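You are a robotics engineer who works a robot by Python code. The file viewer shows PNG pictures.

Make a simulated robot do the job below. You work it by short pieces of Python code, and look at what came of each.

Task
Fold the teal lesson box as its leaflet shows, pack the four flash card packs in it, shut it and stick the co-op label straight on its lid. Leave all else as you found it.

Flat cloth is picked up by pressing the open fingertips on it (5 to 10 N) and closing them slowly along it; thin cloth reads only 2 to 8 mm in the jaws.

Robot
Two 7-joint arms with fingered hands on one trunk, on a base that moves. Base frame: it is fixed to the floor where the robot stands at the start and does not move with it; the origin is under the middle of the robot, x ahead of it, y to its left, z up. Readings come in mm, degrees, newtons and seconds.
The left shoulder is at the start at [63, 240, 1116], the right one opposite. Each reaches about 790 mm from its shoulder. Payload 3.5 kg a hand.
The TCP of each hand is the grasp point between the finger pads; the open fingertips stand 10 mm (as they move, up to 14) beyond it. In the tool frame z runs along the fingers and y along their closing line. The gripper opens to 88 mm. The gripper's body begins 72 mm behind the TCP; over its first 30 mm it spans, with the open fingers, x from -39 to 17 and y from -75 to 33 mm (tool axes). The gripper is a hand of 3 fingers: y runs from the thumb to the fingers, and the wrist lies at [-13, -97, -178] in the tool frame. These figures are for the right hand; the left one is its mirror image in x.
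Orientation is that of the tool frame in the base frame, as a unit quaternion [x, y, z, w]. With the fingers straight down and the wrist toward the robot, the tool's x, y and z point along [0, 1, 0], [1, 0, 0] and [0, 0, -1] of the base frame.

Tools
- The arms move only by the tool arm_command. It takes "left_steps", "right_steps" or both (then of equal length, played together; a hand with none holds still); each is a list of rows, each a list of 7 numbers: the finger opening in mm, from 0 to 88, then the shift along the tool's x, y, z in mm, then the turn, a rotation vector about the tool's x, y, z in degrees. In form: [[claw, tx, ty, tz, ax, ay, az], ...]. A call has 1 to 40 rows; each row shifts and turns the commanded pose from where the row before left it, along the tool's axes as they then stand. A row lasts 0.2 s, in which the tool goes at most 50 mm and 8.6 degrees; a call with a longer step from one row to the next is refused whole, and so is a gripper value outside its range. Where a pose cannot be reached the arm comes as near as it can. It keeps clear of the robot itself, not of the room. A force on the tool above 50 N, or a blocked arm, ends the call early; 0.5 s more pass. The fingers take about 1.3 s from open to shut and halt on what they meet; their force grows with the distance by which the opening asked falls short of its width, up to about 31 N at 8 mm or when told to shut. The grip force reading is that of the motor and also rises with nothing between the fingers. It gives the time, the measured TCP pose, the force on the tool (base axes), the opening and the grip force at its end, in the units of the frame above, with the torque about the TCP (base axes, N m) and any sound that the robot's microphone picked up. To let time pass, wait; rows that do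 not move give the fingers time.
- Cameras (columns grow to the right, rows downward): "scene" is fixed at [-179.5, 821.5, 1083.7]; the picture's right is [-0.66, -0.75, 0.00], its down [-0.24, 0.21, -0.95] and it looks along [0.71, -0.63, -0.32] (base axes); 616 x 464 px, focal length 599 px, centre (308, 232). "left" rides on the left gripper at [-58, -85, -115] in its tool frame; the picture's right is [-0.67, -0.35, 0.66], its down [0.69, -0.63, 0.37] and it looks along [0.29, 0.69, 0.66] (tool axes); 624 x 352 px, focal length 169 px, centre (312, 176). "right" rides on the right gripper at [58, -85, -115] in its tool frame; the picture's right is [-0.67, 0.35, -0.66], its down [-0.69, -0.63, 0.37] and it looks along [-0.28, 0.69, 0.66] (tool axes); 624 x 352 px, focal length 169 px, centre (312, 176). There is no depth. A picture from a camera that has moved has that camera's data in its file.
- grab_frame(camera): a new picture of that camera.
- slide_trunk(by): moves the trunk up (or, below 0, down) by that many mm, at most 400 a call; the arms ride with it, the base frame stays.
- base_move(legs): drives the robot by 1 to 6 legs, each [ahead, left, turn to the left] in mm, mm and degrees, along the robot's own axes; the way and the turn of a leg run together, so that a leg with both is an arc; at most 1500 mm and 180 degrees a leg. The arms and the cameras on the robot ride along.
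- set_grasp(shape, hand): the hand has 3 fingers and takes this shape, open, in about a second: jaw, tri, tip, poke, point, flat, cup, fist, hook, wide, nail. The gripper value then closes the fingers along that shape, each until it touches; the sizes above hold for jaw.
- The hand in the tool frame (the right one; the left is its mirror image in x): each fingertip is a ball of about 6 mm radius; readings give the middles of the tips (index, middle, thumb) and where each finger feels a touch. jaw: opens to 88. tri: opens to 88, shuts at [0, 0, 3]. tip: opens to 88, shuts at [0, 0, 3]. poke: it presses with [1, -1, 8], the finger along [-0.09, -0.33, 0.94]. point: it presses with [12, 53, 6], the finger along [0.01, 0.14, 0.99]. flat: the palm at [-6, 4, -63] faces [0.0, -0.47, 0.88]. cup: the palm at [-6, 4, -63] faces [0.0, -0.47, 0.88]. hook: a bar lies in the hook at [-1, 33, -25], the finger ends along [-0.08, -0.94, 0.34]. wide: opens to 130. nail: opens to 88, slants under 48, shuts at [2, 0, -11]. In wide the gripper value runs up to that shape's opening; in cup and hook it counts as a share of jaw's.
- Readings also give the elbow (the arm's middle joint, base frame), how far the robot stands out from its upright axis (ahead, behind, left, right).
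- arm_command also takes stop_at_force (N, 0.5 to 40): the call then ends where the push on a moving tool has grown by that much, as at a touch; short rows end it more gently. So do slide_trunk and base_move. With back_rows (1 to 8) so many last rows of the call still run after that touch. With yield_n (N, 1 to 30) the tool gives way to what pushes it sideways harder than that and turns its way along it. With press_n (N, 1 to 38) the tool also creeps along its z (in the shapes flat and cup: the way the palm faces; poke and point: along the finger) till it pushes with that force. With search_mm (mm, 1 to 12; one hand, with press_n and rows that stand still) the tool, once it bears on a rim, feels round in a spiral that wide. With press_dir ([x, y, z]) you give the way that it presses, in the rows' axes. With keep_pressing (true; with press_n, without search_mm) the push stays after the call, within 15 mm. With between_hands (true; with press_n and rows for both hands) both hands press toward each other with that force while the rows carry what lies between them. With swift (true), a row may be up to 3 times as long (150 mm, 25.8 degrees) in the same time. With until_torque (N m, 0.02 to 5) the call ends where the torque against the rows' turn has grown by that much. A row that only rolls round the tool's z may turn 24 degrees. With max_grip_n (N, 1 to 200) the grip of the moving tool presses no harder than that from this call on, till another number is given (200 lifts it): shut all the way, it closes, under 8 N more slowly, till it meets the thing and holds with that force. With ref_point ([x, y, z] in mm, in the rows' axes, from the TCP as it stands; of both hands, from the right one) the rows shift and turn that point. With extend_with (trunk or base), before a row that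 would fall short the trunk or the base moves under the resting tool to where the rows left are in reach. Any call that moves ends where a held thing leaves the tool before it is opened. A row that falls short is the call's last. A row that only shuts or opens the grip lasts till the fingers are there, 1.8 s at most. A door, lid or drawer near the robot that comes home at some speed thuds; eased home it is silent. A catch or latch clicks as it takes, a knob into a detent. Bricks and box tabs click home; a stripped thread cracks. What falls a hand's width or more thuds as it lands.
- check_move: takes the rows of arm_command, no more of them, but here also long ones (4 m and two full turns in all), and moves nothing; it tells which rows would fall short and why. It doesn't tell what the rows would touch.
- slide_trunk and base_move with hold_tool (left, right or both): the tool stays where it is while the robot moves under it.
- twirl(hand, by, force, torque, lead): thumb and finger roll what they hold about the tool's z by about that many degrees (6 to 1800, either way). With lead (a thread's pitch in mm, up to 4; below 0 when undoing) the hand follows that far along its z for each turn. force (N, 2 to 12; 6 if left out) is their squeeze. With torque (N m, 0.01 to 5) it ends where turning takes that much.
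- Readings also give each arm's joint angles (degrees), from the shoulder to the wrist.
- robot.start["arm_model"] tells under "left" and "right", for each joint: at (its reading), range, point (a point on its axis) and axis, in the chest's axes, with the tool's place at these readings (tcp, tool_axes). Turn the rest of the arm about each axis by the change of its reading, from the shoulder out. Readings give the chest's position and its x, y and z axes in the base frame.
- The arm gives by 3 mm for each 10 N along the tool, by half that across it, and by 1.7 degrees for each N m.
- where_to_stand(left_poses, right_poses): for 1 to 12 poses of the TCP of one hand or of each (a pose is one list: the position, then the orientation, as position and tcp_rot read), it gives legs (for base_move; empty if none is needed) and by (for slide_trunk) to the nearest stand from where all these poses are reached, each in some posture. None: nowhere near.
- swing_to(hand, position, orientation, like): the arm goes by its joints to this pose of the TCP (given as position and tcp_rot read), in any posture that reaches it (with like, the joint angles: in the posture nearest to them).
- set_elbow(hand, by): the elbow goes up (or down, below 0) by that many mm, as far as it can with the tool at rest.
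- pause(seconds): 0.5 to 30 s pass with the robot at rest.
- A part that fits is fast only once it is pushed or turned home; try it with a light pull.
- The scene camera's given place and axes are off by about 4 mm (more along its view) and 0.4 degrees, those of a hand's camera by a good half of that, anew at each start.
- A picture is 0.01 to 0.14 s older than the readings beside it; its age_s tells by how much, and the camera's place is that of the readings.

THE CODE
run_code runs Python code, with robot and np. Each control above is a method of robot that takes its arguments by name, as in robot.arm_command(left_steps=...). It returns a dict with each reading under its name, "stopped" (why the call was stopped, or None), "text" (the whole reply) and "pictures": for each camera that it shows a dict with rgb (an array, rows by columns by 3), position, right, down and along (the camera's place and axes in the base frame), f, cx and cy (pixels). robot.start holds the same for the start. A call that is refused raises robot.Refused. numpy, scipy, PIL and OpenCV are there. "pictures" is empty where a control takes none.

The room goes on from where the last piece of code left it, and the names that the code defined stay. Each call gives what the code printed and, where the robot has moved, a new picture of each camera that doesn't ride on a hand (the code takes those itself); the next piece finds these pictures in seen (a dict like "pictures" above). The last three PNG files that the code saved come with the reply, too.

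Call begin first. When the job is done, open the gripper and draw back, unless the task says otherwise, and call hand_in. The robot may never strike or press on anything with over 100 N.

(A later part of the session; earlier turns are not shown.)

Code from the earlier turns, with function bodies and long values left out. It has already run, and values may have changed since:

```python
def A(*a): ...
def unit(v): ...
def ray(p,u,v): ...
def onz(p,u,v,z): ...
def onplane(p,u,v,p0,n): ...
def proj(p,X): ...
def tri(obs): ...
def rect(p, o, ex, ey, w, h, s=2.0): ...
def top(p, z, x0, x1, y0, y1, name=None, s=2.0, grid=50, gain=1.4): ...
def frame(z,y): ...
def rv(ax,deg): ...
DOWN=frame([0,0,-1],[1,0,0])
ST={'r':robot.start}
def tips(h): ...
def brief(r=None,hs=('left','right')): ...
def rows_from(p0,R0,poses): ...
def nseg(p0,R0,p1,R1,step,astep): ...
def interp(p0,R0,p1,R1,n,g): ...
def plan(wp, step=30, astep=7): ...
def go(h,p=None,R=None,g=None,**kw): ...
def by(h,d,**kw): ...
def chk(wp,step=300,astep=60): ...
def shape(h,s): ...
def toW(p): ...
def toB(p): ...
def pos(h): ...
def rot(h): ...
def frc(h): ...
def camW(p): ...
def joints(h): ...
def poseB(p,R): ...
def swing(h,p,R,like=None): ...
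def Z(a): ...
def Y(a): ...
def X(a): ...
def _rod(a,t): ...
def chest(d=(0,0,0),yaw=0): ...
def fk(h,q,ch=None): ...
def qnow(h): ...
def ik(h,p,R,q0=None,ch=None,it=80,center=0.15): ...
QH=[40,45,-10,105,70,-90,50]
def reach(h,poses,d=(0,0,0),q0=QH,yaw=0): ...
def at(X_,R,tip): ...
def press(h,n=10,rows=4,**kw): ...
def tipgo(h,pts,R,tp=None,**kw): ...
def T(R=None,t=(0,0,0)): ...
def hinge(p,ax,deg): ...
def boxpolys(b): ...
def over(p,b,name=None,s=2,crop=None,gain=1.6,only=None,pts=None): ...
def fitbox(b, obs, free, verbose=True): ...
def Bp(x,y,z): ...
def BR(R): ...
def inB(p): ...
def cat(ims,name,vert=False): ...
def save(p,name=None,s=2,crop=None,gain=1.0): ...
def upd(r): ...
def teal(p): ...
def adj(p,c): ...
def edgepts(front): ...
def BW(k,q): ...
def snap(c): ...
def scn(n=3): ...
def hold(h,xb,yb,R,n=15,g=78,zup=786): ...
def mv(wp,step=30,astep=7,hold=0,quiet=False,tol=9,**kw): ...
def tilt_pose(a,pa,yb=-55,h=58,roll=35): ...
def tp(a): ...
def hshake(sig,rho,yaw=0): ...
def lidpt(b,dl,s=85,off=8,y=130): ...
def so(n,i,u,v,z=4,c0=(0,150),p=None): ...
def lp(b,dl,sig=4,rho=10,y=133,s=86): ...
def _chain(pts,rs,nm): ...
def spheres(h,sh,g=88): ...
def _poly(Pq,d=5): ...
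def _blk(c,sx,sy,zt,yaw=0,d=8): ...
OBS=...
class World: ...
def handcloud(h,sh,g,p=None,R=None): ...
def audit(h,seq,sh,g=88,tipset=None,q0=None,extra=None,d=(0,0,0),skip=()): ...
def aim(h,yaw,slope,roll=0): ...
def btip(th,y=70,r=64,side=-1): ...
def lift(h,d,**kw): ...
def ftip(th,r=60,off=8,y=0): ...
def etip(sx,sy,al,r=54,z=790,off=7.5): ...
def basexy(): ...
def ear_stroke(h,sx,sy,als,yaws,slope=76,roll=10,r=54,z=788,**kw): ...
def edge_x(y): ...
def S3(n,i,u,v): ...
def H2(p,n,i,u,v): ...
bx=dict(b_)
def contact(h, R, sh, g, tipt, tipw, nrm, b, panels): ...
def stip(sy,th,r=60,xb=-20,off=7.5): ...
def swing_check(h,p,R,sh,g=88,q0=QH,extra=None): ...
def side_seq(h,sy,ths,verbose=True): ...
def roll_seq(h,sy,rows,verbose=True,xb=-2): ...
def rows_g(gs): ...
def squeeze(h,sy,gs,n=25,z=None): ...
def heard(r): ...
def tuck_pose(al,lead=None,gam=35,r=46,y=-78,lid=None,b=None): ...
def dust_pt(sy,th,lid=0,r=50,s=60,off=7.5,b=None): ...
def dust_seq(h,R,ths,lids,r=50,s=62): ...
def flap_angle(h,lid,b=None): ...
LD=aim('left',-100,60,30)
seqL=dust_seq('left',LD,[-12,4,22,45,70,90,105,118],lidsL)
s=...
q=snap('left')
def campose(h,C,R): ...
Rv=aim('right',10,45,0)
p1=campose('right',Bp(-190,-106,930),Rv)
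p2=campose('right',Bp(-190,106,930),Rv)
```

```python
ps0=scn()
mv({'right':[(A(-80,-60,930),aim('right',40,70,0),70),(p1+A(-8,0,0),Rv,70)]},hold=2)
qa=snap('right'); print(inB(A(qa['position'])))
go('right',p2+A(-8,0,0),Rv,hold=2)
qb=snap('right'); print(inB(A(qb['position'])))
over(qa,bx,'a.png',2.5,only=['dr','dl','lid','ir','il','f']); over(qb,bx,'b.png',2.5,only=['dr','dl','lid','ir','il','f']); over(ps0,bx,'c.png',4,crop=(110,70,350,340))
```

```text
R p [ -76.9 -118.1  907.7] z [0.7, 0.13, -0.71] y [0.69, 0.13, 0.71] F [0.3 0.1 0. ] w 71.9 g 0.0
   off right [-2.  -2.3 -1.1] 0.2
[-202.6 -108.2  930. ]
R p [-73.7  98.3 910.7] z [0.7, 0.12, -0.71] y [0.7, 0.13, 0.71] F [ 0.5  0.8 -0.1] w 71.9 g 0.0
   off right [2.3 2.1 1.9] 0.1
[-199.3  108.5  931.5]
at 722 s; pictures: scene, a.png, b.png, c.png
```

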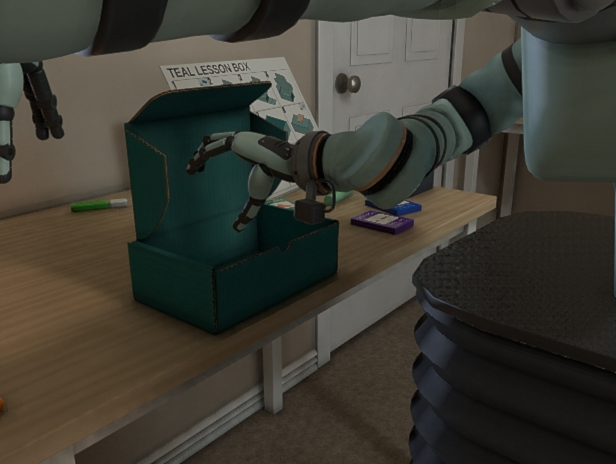

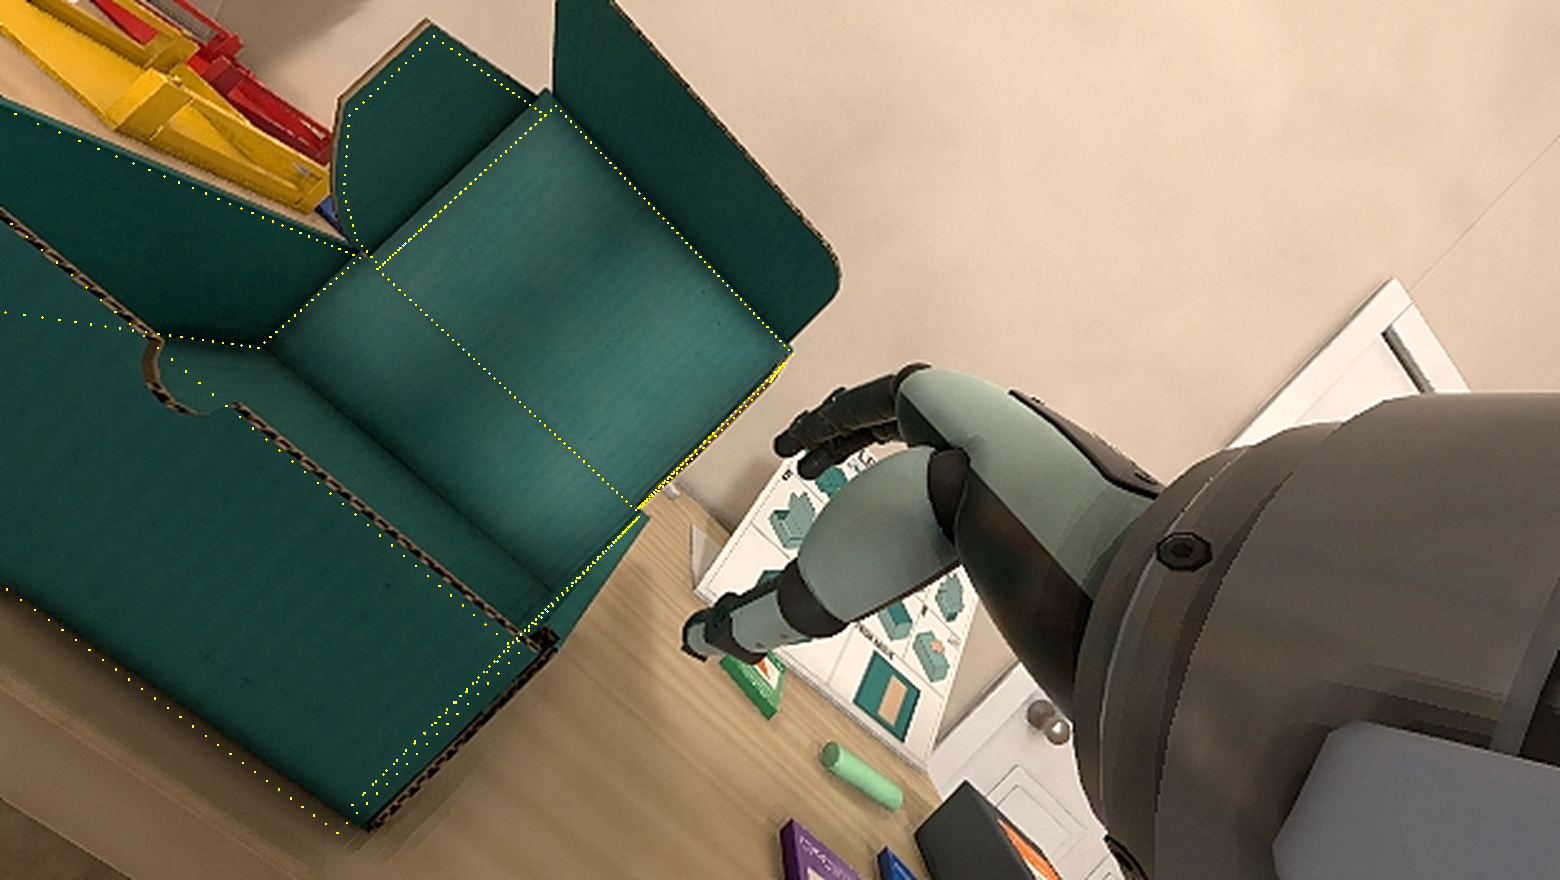

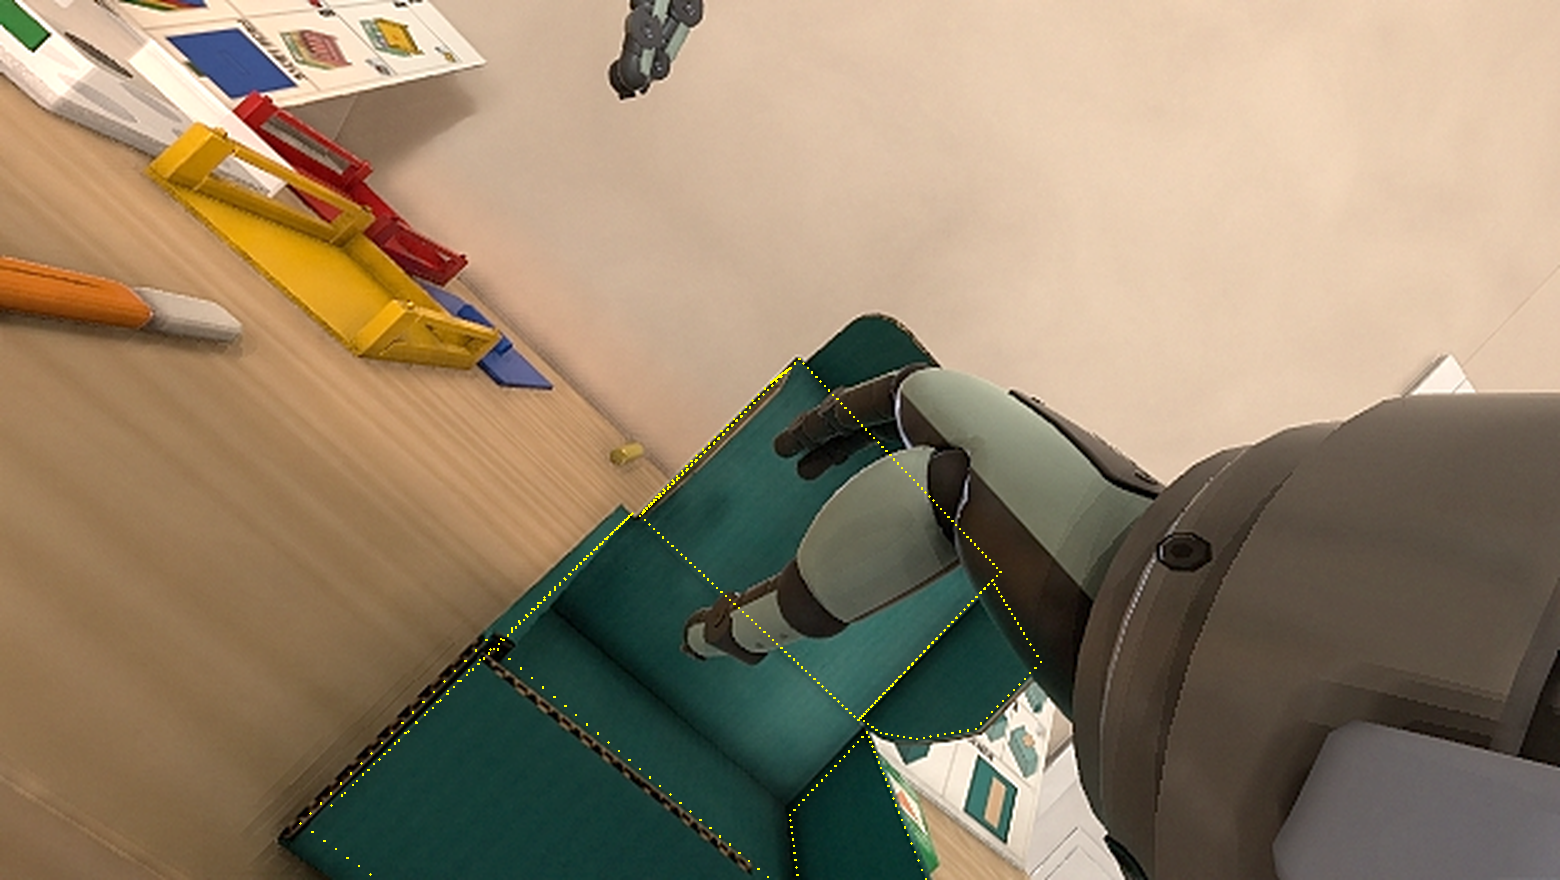

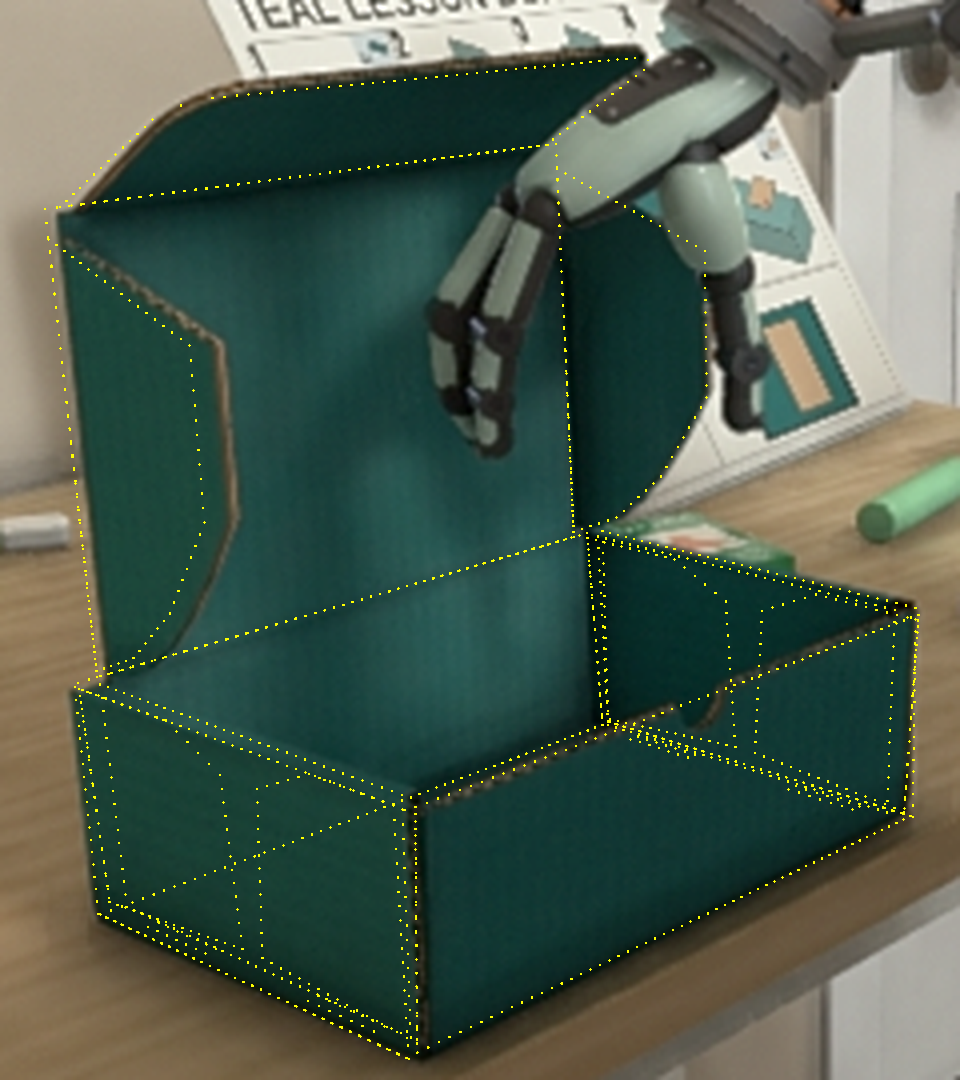

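```python
bx.update(dl=93,dr=88,lid=4)
mv({'right':[(A(-85,-120,920),aim('right',30,65,0),88),(A(-40,-250,930),aim('right',80,85,0),88)]},hold=2)
q1=snap('right'); print(q1['position'], qnow('right'))
save(q1,'a.png',2,gain=1.2)
top(q1,771,-120,260,-560,-180,'b.png',s=3)
```

```text
R p [ -41.3 -251.5  927.2] z [0.02, 0.09, -1.0] y [0.16, 0.98, 0.09] F [-0.7  0.1 -0.4] w 83.0 g 0.0
   off right [-1.3 -1.5 -2.8] 0.3
[-117.2 -335.9 1035.6] [ 119.    73.2 -140.5  100.9  -11.4   41.6   66.3]
at 726 s; pictures: scene, a.png, b.png
```

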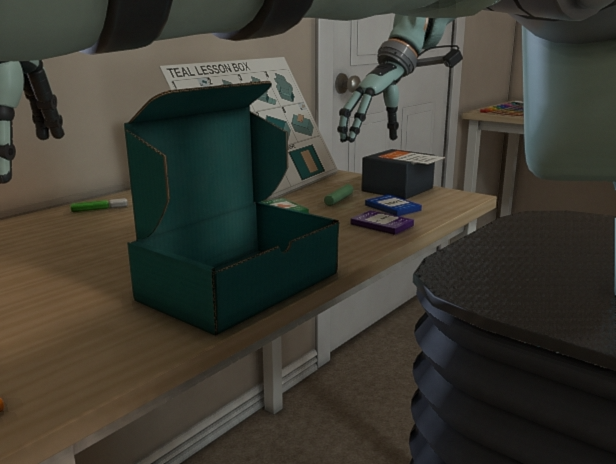

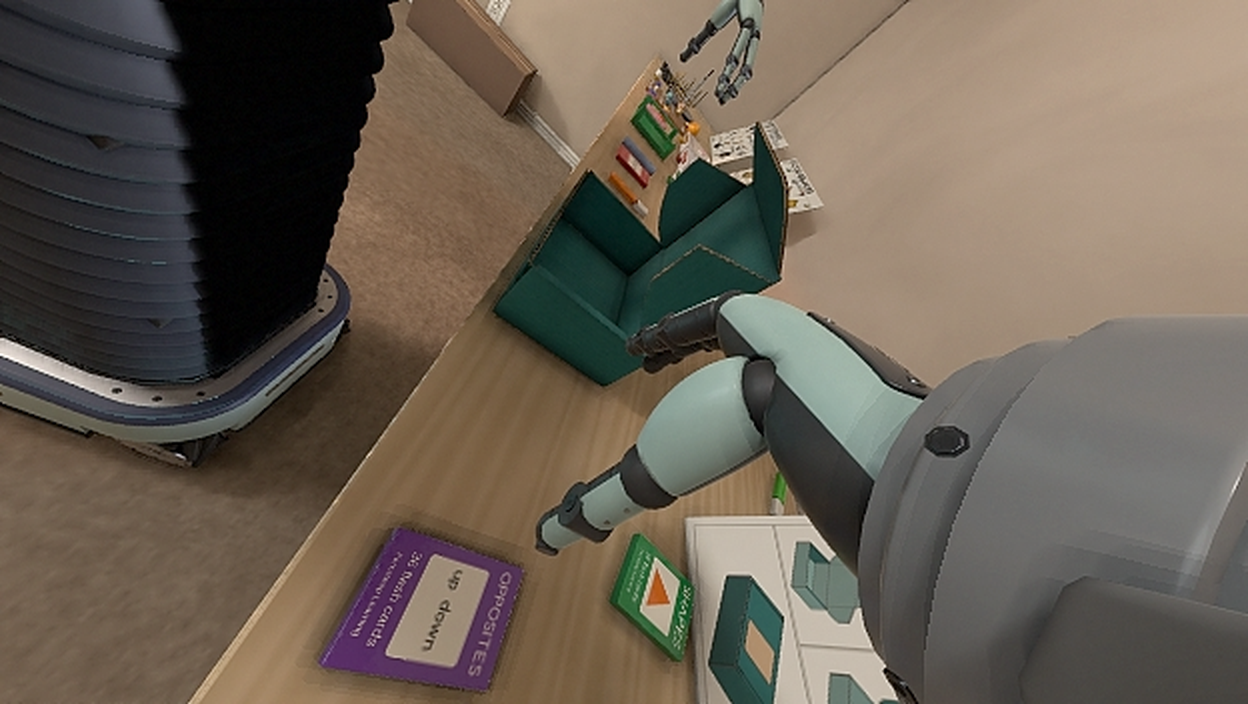

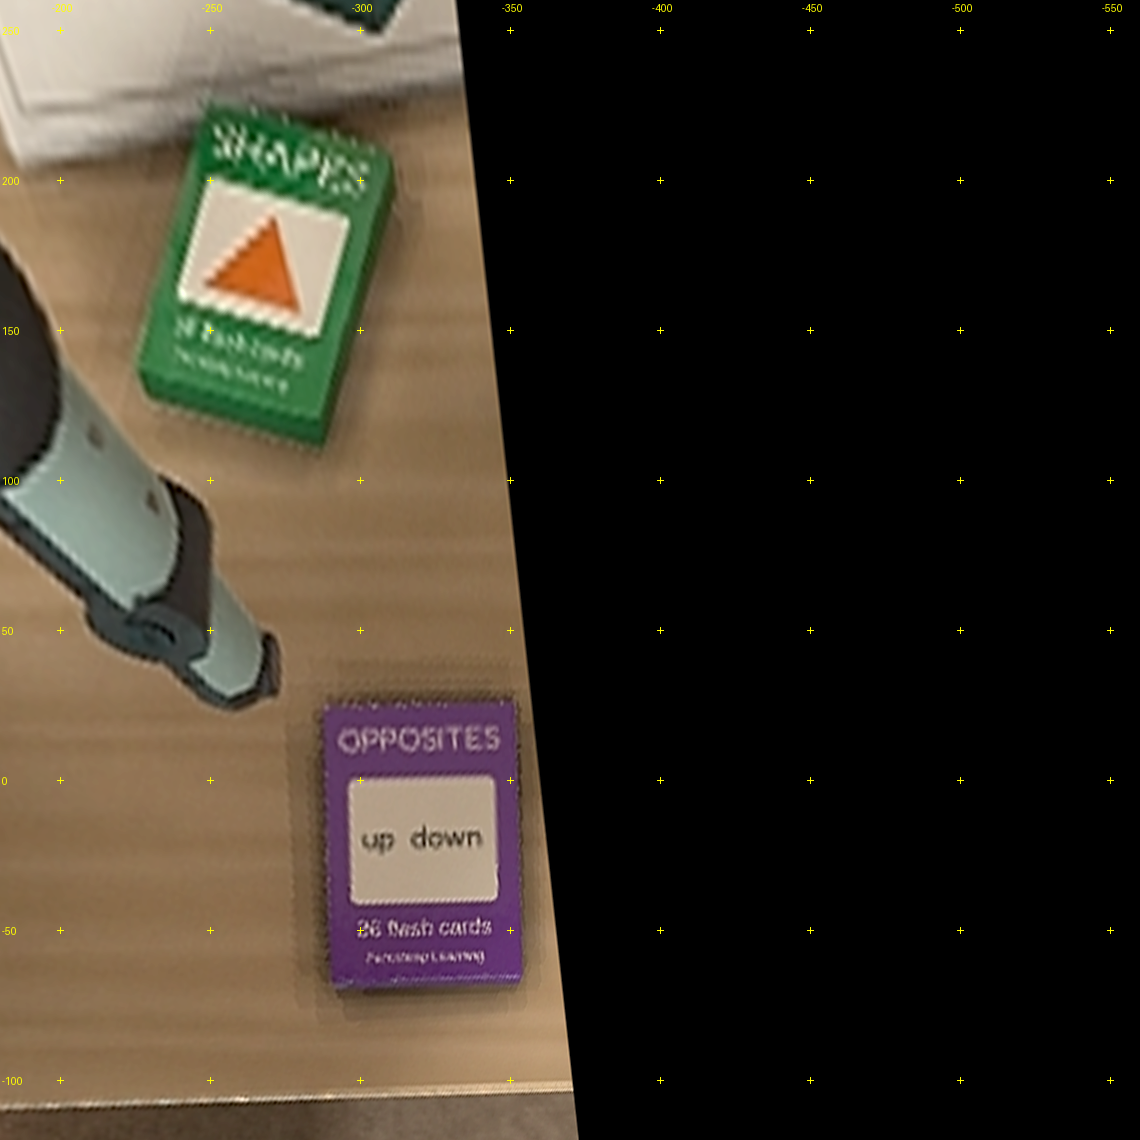

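```python
go('right',A(0,-390,940),aim('right',80,90,0),hold=2)
q2=snap('right'); print(q2['position'], qnow('right'))
save(q2,'a.png',2,gain=1.2)
top(q2,771,-120,260,-560,-180,'b.png',s=3)
```

```text
R p [   1.  -390.8  940. ] z [0.0, 0.0, -1.0] y [0.17, 0.99, 0.0] F [ 0.3 -0.1  0.8] w 83.0 g 0.1
[ -72.9 -466.1 1055.5] [ 105.9   79.4 -125.3   74.6  -36.5   71.9   61.1]
at 727 s; pictures: scene, a.png, b.png
```

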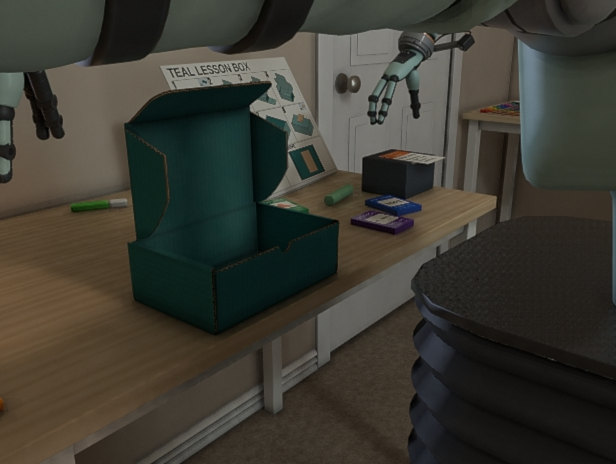

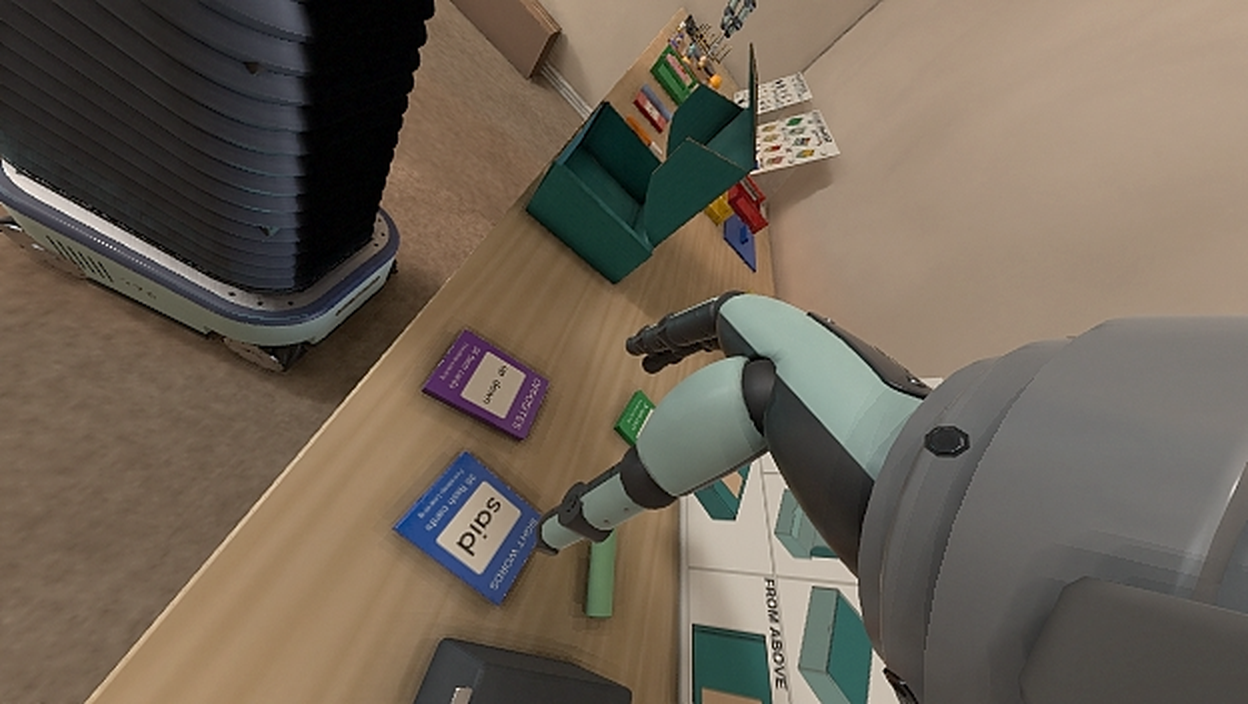

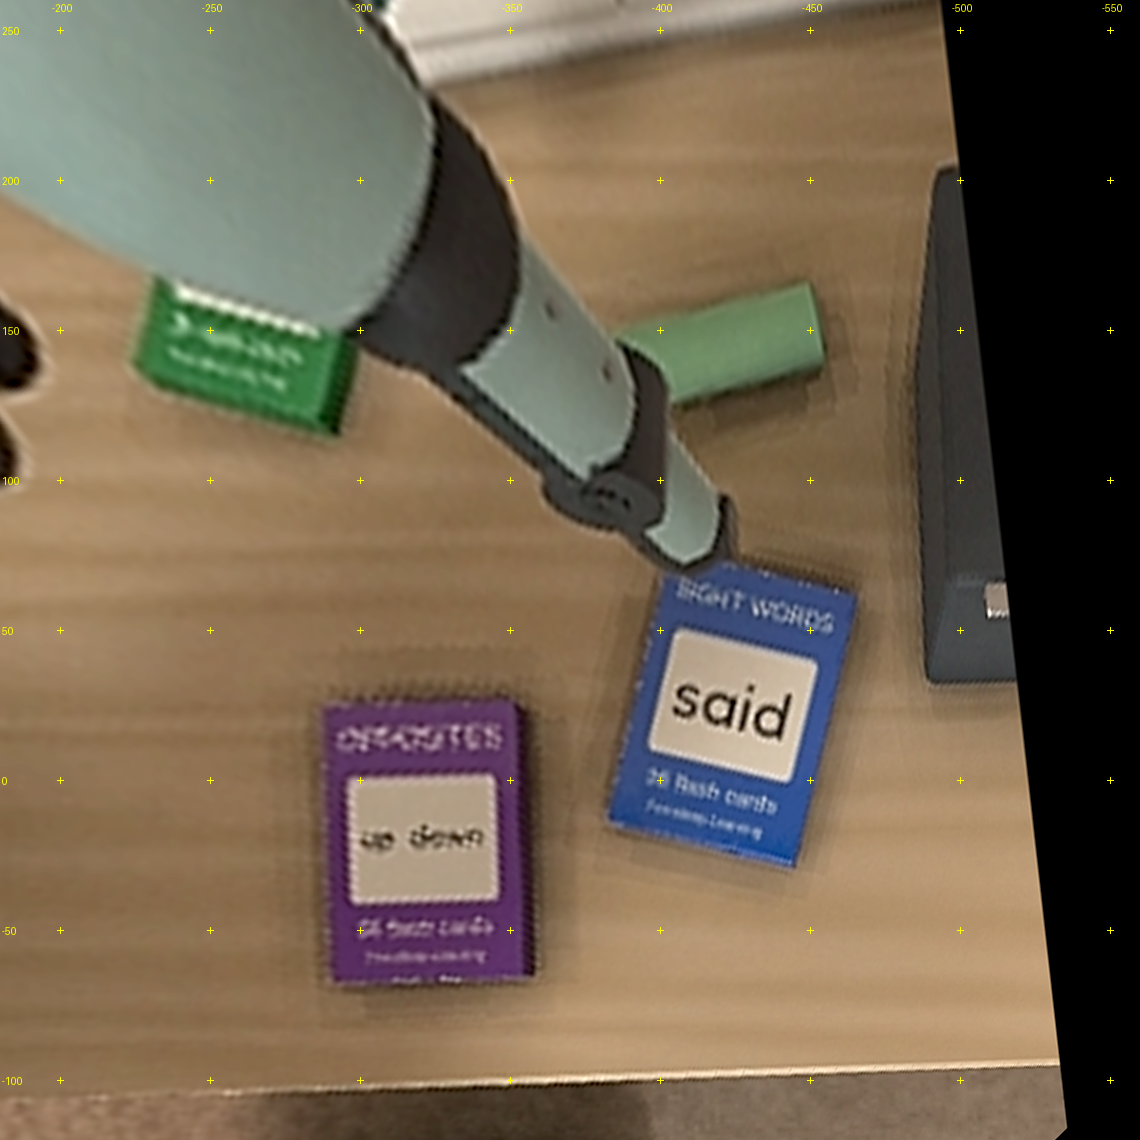

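```python
PK={'purple':(-20.4,-321,1.7),'green':(173,-268,-14.5),'blue':(24.2,-424.3,-13)}
R=aim('right',45,85,0)
print(campose('right',[-60,-560,1030],R))
p=campose('right',[-60,-560,1030],R)
chk({'right':[(p,R)]})
go('right',p,R,hold=2)
q3=snap('right'); print(q3['position'], qnow('right'))
save(q3,'a.png',2,gain=1.2)
top(q3,840,-50,200,-670,-440,'b.png',s=4)
```

```text
[  47.8 -533.5  922.8]
every row is in reach
right fingertips at the last pose, as now bent (base frame): [[607.0, -103.0, 926.0], [620.0, -112.0, 925.0], [552.0, -185.0, 919.0]]
R p [  47.1 -534.1  924.3] z [0.06, 0.06, -1.0] y [0.7, 0.71, 0.08] F [ 0.8  0.6 -0.7] w 83.0 g 0.0
[ -63.5 -559.6 1033.7] [  88.5   77.  -119.5   43.8  -20.7   72.5   67.3]
at 730 s; pictures: scene, a.png, b.png
```

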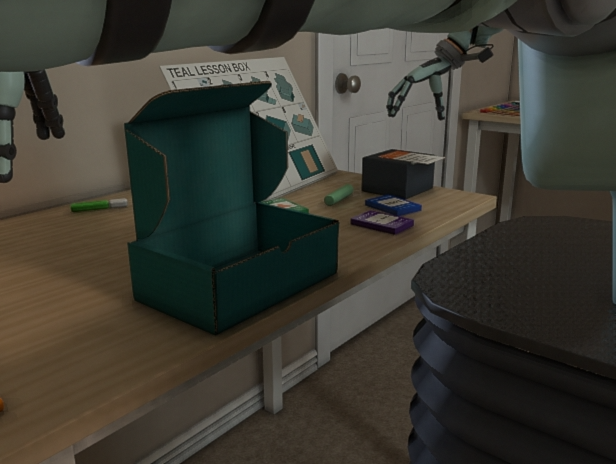

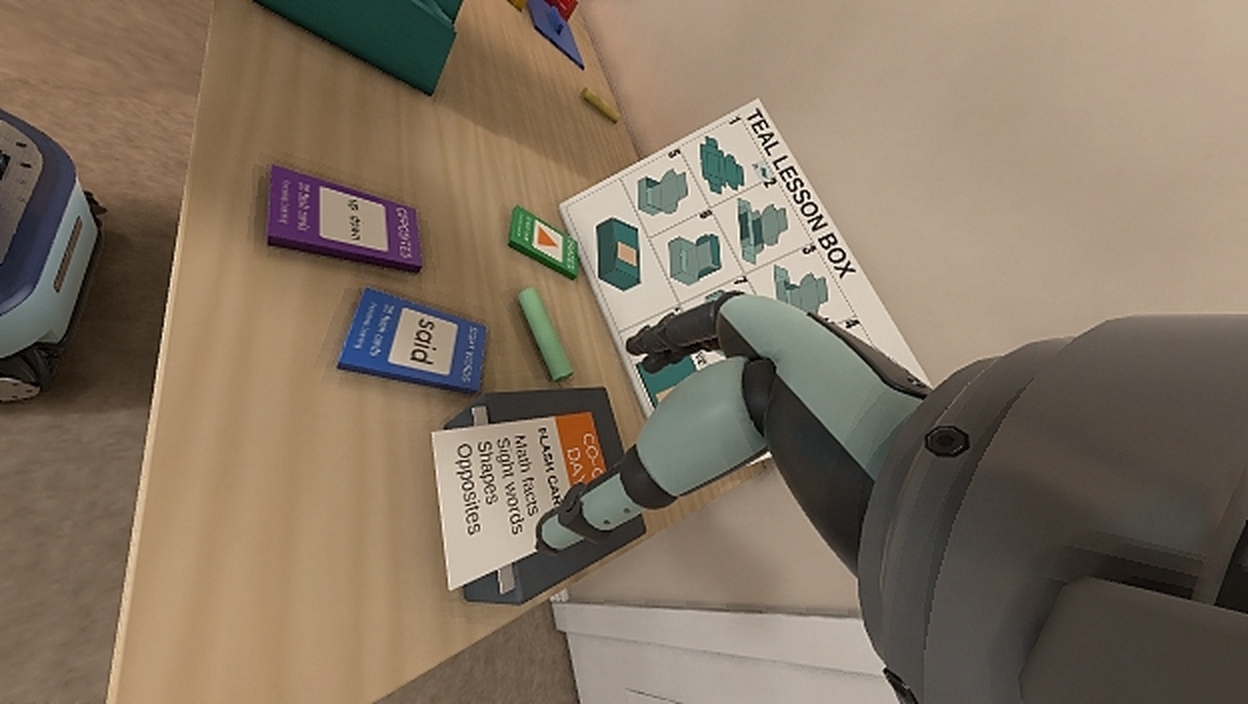

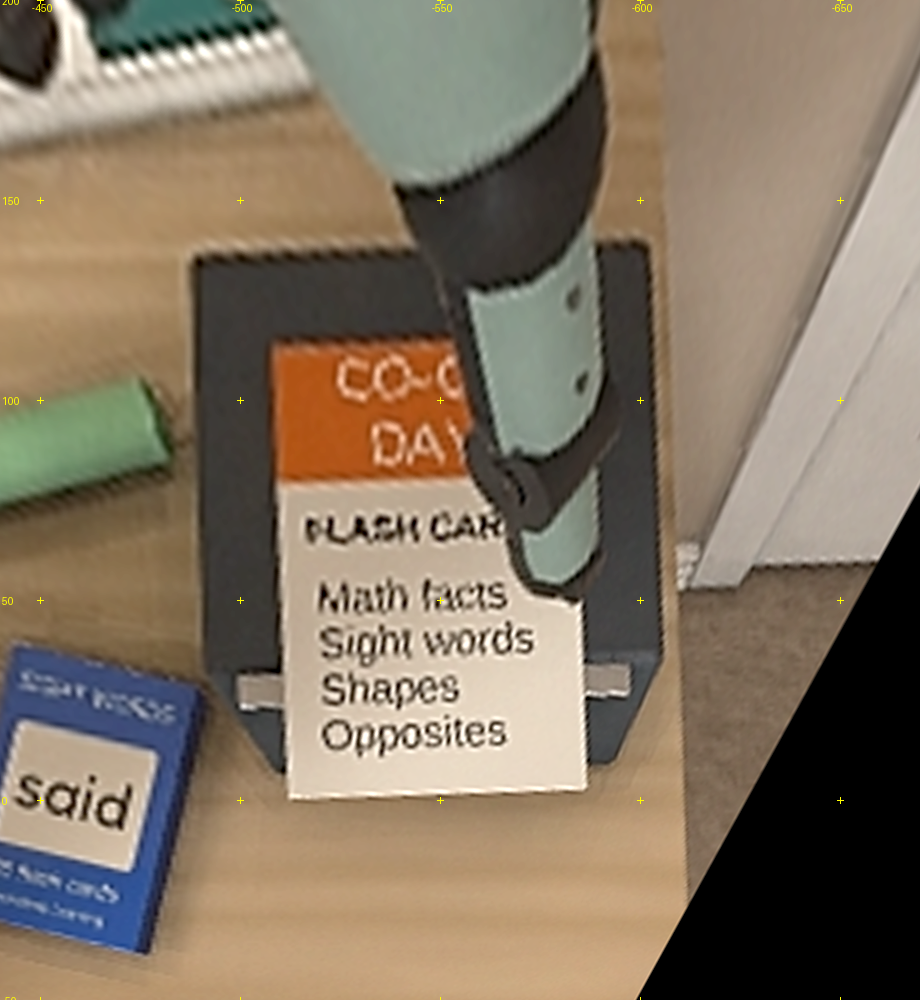

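```python
print(OBS)
x,y,a=PK['purple']; Rg=Z(90+a)*DOWN
audit('right',[(A(x,y,z),Rg,bx) for z in (860,800,770)],'jaw',88,q0=qnow('right'))
R0=aim('right',0,90,0)
path=[(A(x,y,880),Rg,bx),(A(-60,-180,885),Z(45)*DOWN,bx),(Bp(-35,-110,885),aim('right',15,90,0),bx),(Bp(-15,0,880),R0,bx),(Bp(8,0,860),R0,bx),(Bp(8,0,820),R0,bx),(Bp(8,0,776),R0,bx)]
audit('right',path,'jaw',76,q0=qnow('right'))
chk({'right':[(A(x,y,860),Rg),(A(x,y,770),Rg)]+[(s[0],s[1]) for s in path]})
```

```text
,
       [-11.3, 365. , 760. ],
       [-11.3, 365. , 765.7],
       [-11.3, 365. , 771.3],
       [-11.3, 365. , 777. ],
       [ -3.8, 365. , 760. ],
       [ -3.8, 365. , 765.7],
       [ -3.8, 365. , 771.3],
       [ -3.8, 365. , 777. ],
       [  3.7, 365. , 760. ],
       [  3.7, 365. , 765.7],
       [  3.7, 365. , 771.3],
       [  3.7, 365. , 777. ],
       [ 11.1, 365. , 760. ],
       [ 11.1, 365. , 765.7],
       [ 11.1, 365. , 771.3],
       [ 11.1, 365. , 777. ],
       [ 18.6, 365. , 760. ],
       [ 18.6, 365. , 765.7],
       [ 18.6, 365. , 771.3],
       [ 18.6, 365. , 777. ],
       [ 26.1, 365. , 760. ],
       [ 26.1, 365. , 765.7],
       [ 26.1, 365. , 771.3],
       [ 26.1, 365. , 777. ],
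       [ 33.5, 365. , 760. ],
       [ 33.5, 365. , 765.7],
       [ 33.5, 365. , 771.3],
       [ 33.5, 365. , 777. ],
       [ 41. , 365. , 760. ],
       [ 41. , 365. , 765.7],
       [ 41. , 365. , 771.3],
       [ 41. , 365. , 777. ],
       [-71. , 372. , 760. ],
       [-71. , 372. , 765.7],
       [-71. , 372. , 771.3],
       [-71. , 372. , 777. ],
       [-63.5, 372. , 760. ],
       [-63.5, 372. , 765.7],
       [-63.5, 372. , 771.3],
       [-63.5, 372. , 777. ],
       [-56.1, 372. , 760. ],
       [-56.1, 372. , 765.7],
       [-56.1, 372. , 771.3],
       [-56.1, 372. , 777. ],
       [-48.6, 372. , 760. ],
       [-48.6, 372. , 765.7],
       [-48.6, 372. , 771.3],
       [-48.6, 372. , 777. ],
       [-41.1, 372. , 760. ],
       [-41.1, 372. , 765.7],
       [-41.1, 372. , 771.3],
       [-41.1, 372. , 777. ],
       [-33.7, 372. , 760. ],
       [-33.7, 372. , 765.7],
       [-33.7, 372. , 771.3],
       [-33.7, 372. , 777. ],
       [-26.2, 372. , 760. ],
       [-26.2, 372. , 765.7],
       [-26.2, 372. , 771.3],
       [-26.2, 372. , 777. ],
       [-18.7, 372. , 760. ],
       [-18.7, 372. , 765.7],
       [-18.7, 372. , 771.3],
       [-18.7, 372. , 777. ],
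       [-11.3, 372. , 760. ],
       [-11.3, 372. , 765.7],
       [-11.3, 372. , 771.3],
       [-11.3, 372. , 777. ],
       [ -3.8, 372. , 760. ],
       [ -3.8, 372. , 765.7],
       [ -3.8, 372. , 771.3],
       [ -3.8, 372. , 777. ],
       [  3.7, 372. , 760. ],
       [  3.7, 372. , 765.7],
       [  3.7, 372. , 771.3],
       [  3.7, 372. , 777. ],
       [ 11.1, 372. , 760. ],
       [ 11.1, 372. , 765.7],
       [ 11.1, 372. , 771.3],
       [ 11.1, 372. , 777. ],
       [ 18.6, 372. , 760. ],
       [ 18.6, 372. , 765.7],
       [ 18.6, 372. , 771.3],
       [ 18.6, 372. , 777. ],
       [ 26.1, 372. , 760. ],
       [ 26.1, 372. , 765.7],
       [ 26.1, 372. , 771.3],
       [ 26.1, 372. , 777. ],
       [ 33.5, 372. , 760. ],
       [ 33.5, 372. , 765.7],
       [ 33.5, 372. , 771.3],
       [ 33.5, 372. , 777. ],
       [ 41. , 372. , 760. ],
       [ 41. , 372. , 765.7],
       [ 41. , 372. , 771.3],
       [ 41. , 372. , 777. ],
       [-71. , 379. , 760. ],
       [-71. , 379. , 765.7],
       [-71. , 379. , 771.3],
       [-71. , 379. , 777. ],
       [-63.5, 379. , 760. ],
       [-63.5, 379. , 765.7],
       [-63.5, 379. , 771.3],
       [-63.5, 379. , 777. ],
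       [-56.1, 379. , 760. ],
       [-56.1, 379. , 765.7],
       [-56.1, 379. , 771.3],
       [-56.1, 379. , 777. ],
       [-48.6, 379. , 760. ],
       [-48.6, 379. , 765.7],
       [-48.6, 379. , 771.3],
       [-48.6, 379. , 777. ],
       [-41.1, 379. , 760. ],
       [-41.1, 379. , 765.7],
       [-41.1, 379. , 771.3],
       [-41.1, 379. , 777. ],
       [-33.7, 379. , 760. ],
       [-33.7, 379. , 765.7],
       [-33.7, 379. , 771.3],
       [-33.7, 379. , 777. ],
       [-26.2, 379. , 760. ],
       [-26.2, 379. , 765.7],
       [-26.2, 379. , 771.3],
       [-26.2, 379. , 777. ],
       [-18.7, 379. , 760. ],
       [-18.7, 379. , 765.7],
       [-18.7, 379. , 771.3],
       [-18.7, 379. , 777. ],
       [-11.3, 379. , 760. ],
       [-11.3, 379. , 765.7],
       [-11.3, 379. , 771.3],
       [-11.3, 379. , 777. ],
       [ -3.8, 379. , 760. ],
       [ -3.8, 379. , 765.7],
       [ -3.8, 379. , 771.3],
       [ -3.8, 379. , 777. ],
       [  3.7, 379. , 760. ],
       [  3.7, 379. , 765.7],
       [  3.7, 379. , 771.3],
       [  3.7, 379. , 777. ],
       [ 11.1, 379. , 760. ],
       [ 11.1, 379. , 765.7],
       [ 11.1, 379. , 771.3],
       [ 11.1, 379. , 777. ],
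       [ 18.6, 379. , 760. ],
       [ 18.6, 379. , 765.7],
       [ 18.6, 379. , 771.3],
       [ 18.6, 379. , 777. ],
       [ 26.1, 379. , 760. ],
       [ 26.1, 379. , 765.7],
       [ 26.1, 379. , 771.3],
       [ 26.1, 379. , 777. ],
       [ 33.5, 379. , 760. ],
       [ 33.5, 379. , 765.7],
       [ 33.5, 379. , 771.3],
       [ 33.5, 379. , 777. ],
       [ 41. , 379. , 760. ],
       [ 41. , 379. , 765.7],
       [ 41. , 379. , 771.3],
       [ 41. , 379. , 777. ]]), 'blue lid': array([[285. , 350. , 760. ],
       [285. , 350. , 766.2],
       [285. , 350. , 772.5],
       ...,
       [425. , 530. , 772.5],
       [425. , 530. , 778.8],
       [425. , 530. , 785. ]], shape=(2280, 3)), 'label block': array([[  40. , -600. ,  760. ],
       [  40. , -600. ,  767.5],
       [  40. , -600. ,  774.9],
       ...,
       [ 170. , -490. ,  827.1],
       [ 170. , -490. ,  834.5],
       [ 170. , -490. ,  842. ]], shape=(3240, 3)), 'leaflet': array([[ 223.3, -190.1,  759. ],
       [ 230. , -199. ,  767.6],
       [ 234.9, -198.1,  776.3],
       ...,
       [ 226.8, -209.4,  759. ],
       [ 225. , -199.7,  759. ],
       [ 223.3, -190.1,  759. ]], shape=(1445, 3)), 'purple': array([[ -60.8, -365.1,  760. ],
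       [ -60.8, -365.1,  767.5],
       [ -60.8, -365.1,  775. ],
       ...,
       [  20.8, -284.9,  760. ],
       [  20.8, -284.9,  767.5],
       [  20.8, -284.9,  775. ]], shape=(390, 3)), 'green': array([[ 110.1, -291.2,  760. ],
       [ 110.1, -291.2,  767.5],
       [ 110.1, -291.2,  775. ],
       ...,
       [ 219.9, -258.8,  760. ],
       [ 219.9, -258.8,  767.5],
       [ 219.9, -258.8,  775. ]], shape=(390, 3)), 'blue': array([[ -21.2, -450.5,  760. ],
       [ -21.2, -450.5,  767.5],
       [ -21.2, -450.5,  775. ],
       ...,
       [  81.2, -399.5,  760. ],
       [  81.2, -399.5,  767.5],
       [  81.2, -399.5,  775. ]], shape=(390, 3)), 'gchalk': array([[ 146.2, -464.5,  760. ],
       [ 146.2, -464.5,  766.2],
       [ 146.2, -464.5,  772.5],
       ...,
       [ 153.8, -355.5,  772.5],
       [ 153.8, -355.5,  778.7],
       [ 153.8, -355.5,  785. ]], shape=(375, 3)), 'red': array([[-81. , 466. , 760. ],
       [-81. , 466. , 767.5],
       [-81. , 466. , 775. ],
       ...,
       [ 11. , 534. , 760. ],
       [ 11. , 534. , 767.5],
       [ 11. , 534. , 775. ]], shape=(390, 3)), 'bchalk': array([[-87.5, 566. , 760. ],
       [-87.5, 566. , 766.2],
       [-87.5, 566. , 772.5],
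       ...,
       [ 17.5, 594. , 772.5],
       [ 17.5, 594. , 778.8],
       [ 17.5, 594. , 785. ]], shape=(375, 3))}
[ -20 -321  860] q [ 68  74 -75  81 -69  74  72] err 0 0 elbz 1134 (77.0, 'thumb', 'purple')
[ -20 -321  800] q [ 60  68 -72  75 -71  71  69] err 0 0 elbz 1093 (19.0, 'thumb', 'purple')
[ -20 -321  770] q [ 58  65 -71  70 -72  70  67] err 0 0 elbz 1075 (1.0, 'index', 'table')
[ -20 -321  880] q [ 70  76 -75  82 -69  76  74] err 0 0 elbz 1144 (96.0, 'thumb', 'purple')
[ -60 -180  885] q [  33   49  -22  121 -149   90  159] err 0 0 elbz 969 (52.0, 'index', 'dr')
[-61 -87 885] q [  38   35  -23  114 -161  100  169] err 31 21 elbz 936 (-6.0, 'middle', 'dr')
[-42  23 880] q [  55   19  -31   88 -161  102  169] err 53 39 elbz 964 (2.0, 'forearm', 'tuck')
[-19  23 860] q [  56   17  -31   80 -161   96  169] err 50 37 elbz 964 (-20.0, 'forearm', 'tuck')
[-19  23 820] q [  47   15  -28   80 -161   86  169] err 48 37 elbz 928 (-14.0, 'forearm', 'dr')
[-19  23 776] q [  40   11  -26   78 -161   74  169] err 46 36 elbz 899 (-16.0, 'forearm', 'dr')
every row is in reach
right fingertips at the last pose, as now bent (base frame): [[490.0, 410.0, 774.0], [493.0, 395.0, 773.0], [392.0, 391.0, 775.0]]
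at 730 s; pictures: scene
```

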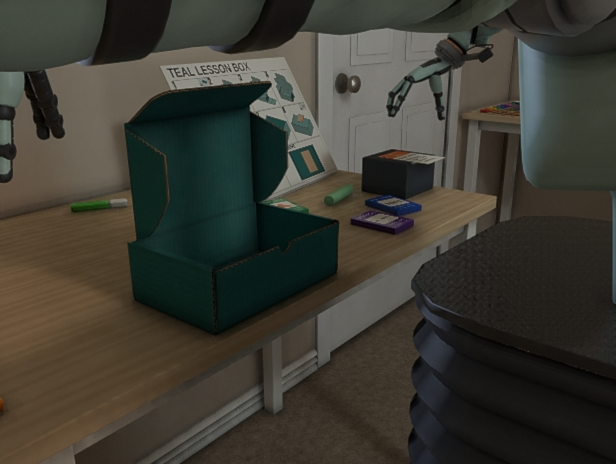

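```python
audit('right',[(A(x,y,z),Rg,bx) for z in (860,770)]+path,'jaw',76,q0=QH)
xg,yg,ag=PK['green']; Rgg=Z(90+ag)*DOWN
audit('right',[(A(xg,yg,z),Rgg,bx) for z in (860,770)],'jaw',88,q0=QH)
audit('right',[(A(xg,yg,z),Rgg,bx) for z in (860,770)],'jaw',88,q0=qnow('right'))
print(basexy(), ST['r'].keys())
```

```text
[ -20 -321  860] q [  42   59  -26   80  133 -102  -44] err 0 0 elbz 1029 (76.0, 'thumb', 'purple')
[ -20 -321  770] q [  37   47  -21   69  121 -101  -54] err 0 0 elbz 975 (0.0, 'thumb', 'purple')
[ -20 -321  880] q [  44   61  -27   81  135 -102  -42] err 0 0 elbz 1043 (96.0, 'thumb', 'purple')
[ -60 -180  885] q [ 47  67 -45 122  81 -66  35] err 0 0 elbz 1063 (52.0, 'index', 'dr')
[-61 -87 885] q [  60   47  -59  124   66 -100   98] err 0 0 elbz 1035 (-6.0, 'middle', 'dr')
[-42  23 880] q [  74   25  -69  105   71 -115  126] err 0 0 elbz 1045 (38.0, 'thumb', 'f')
[-19  23 860] q [  66   21  -62   98   62 -114  115] err 0 0 elbz 1003 (16.0, 'index', 'lid')
[-19  23 820] q [  52   13  -52   94   46 -112  102] err 0 0 elbz 939 (16.0, 'middle', 'b')
[-19  23 776] q [  45    8  -48   89   33 -104   92] err 0 0 elbz 909 (6.0, 'thumb', 'base')
[ 173 -268  860] q [ 81  27   7   5  77 -94 -65] err 26 3 elbz 1113 (73.0, 'middle', 'leaflet')
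[ 173 -268  770] q [ 74  24  20   5  62 -83 -73] err 43 5 elbz 1070 (1.0, 'thumb', 'green')
[ 173 -268  860] q [ 84  32 -88   9 -59  86  62] err 23 4 elbz 1097 (73.0, 'middle', 'leaflet')
[ 173 -268  770] q [ 76  29 -82   9 -59  76  61] err 39 6 elbz 1054 (1.0, 'thumb', 'green')
(array([-512.3,   -8.1]), -0.1) dict_keys(['text', 'time_s', 'left_position', 'left_tcp_rot', 'left_force', 'left_moment', 'left_gripper_width', 'left_grasp_force', 'left_shape', 'left_fingertips', 'left_joint angles', 'left_elbow', 'right_position', 'right_tcp_rot', 'right_force', 'right_moment', 'right_gripper_width', 'right_grasp_force', 'right_shape', 'right_fingertips', 'right_joint angles', 'right_elbow', 'trunk travel left (down, up)', 'robot x, y, heading', 'stands out', 'chest position', 'chest axes', 'pictures', 'arm_model', "right joints allow a turn about the tool's z of", "left joints allow a turn about the tool's z of", 'cut short', 'right hand out of reach, approached as far as the arm can', 'left hand out of reach, approached as far as the arm can', 'heard', 'stopped', 'left_mean force', 'right_mean force'])
at 730 s; pictures: none, as the robot has not moved
```

```python
go('right',A(-70,-330,930),Rg,g=88,quiet=True)
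upd(robot.base_move(legs=[[62,0,0]])); print(basexy())
go('right',A(x,y,830),Rg,g=88,hold=2)
q=snap('right'); top(q,771,-100,80,-400,-240,'b.png',s=4,grid=20)
print(tips('right'), qnow('right'))
```

```text
(array([-450.6,   -5.5]), 0.0)
R p [ -22.1 -320.8  828.9] z [-0.0, -0.0, -1.0] y [-0.03, 1.0, -0.0] F [0.4 0.4 0. ] w 83.0 g 0.0
[[ -28.3 -271.8  825.8]
 [ -13.2 -270.4  825. ]
 [ -21.1 -371.6  828.5]] [  91.4   79.9 -118.7   95.8  -39.4   49.8   63.3]
at 736 s; pictures: scene, b.png
```

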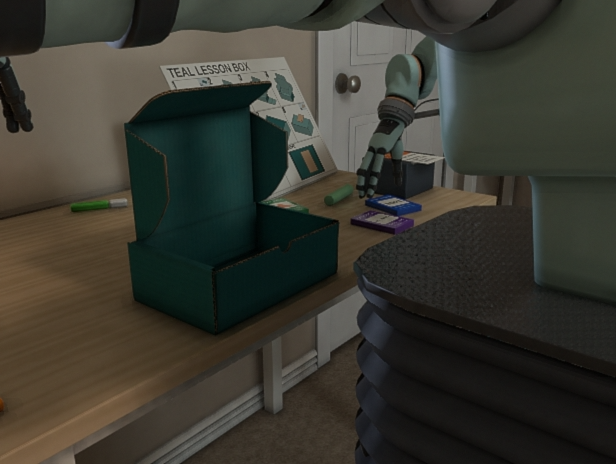

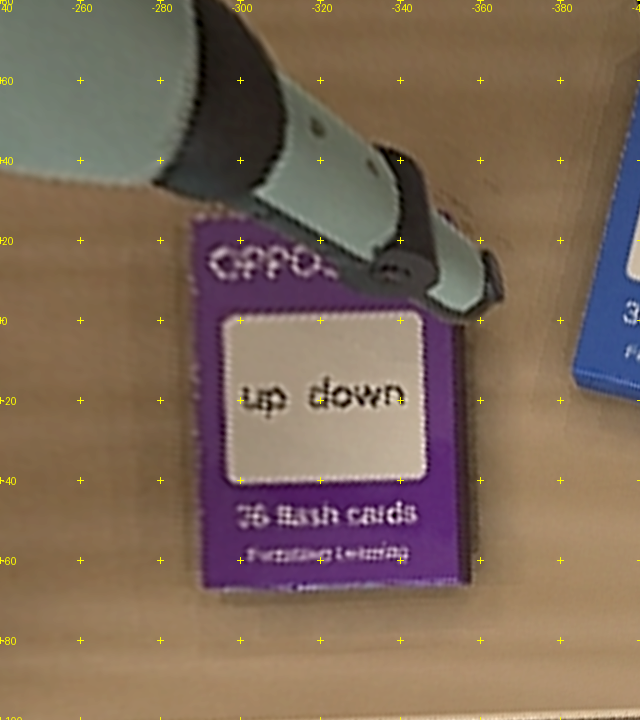

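```python
def grab(h,x,y,R,g=80,zs=760,n=12):
    go(h,A(x,y,zs+26),R,g=g,hold=2,quiet=True)
    r=go(h,A(x,y,zs),R,g=g,stop_at_force=2.5,step=3,quiet=True)
    print('touch',pos(h),tips(h)[:,2])
    go(h,A(x,y,pos(h)[2]+1.0),R,g=g,hold=1,quiet=True)
    go(h,g=0,max_grip_n=n,hold=6); print(tips(h))
grab('right',x,y,Rg)
go('right',A(x,y,800),Rg,step=8,hold=2)
q=snap('right'); save(q,'b.png',2,gain=1.2)
p=scn(); save(p,'a.png',5,crop=(320,140,480,260),gain=1.5)
```

```text
STOPPED: stopped in row 8 (right hand): the force on the tool changed by as much as was asked; the commanded pose now lies on the row's line, as far along as the tool got
R p [ -20.  -322.6  769.1] z [0.0, 0.0, -1.0] y [-0.03, 1.0, 0.0] F [ 0.1 -0.1 -0.5] w 81.4 g 0.0
   off right [ 0.4 -1.6  9.1] 0.2
touch [ -20.  -322.6  769.1] [765.1 767.2 766.9]
   right_touch : [[4.8, 29.8, 3.1], [-8.8, 30.0, 2.7], [0.1, -34.7, 3.0]]
R p [ -19.9 -321.1  771.8] z [-0.0, -0.0, -1.0] y [-0.03, 1.0, -0.0] F [-0.4  0.1 -0.5] w 58.9 g 12.1
[[ -25.1 -287.3  768.3]
 [ -10.5 -286.5  768.6]
 [ -19.  -359.2  769.5]]
   right_touch : [[5.5, 29.5, 3.8], [-9.8, 30.4, 3.3], [0.3, -34.4, 2.8]]
R p [ -19.3 -319.4  800.1] z [0.0, 0.0, -1.0] y [-0.03, 1.0, 0.0] F [-0.2 -0.3  0. ] w 59.0 g 11.6
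at 743 s; pictures: scene, b.png, a.png
```

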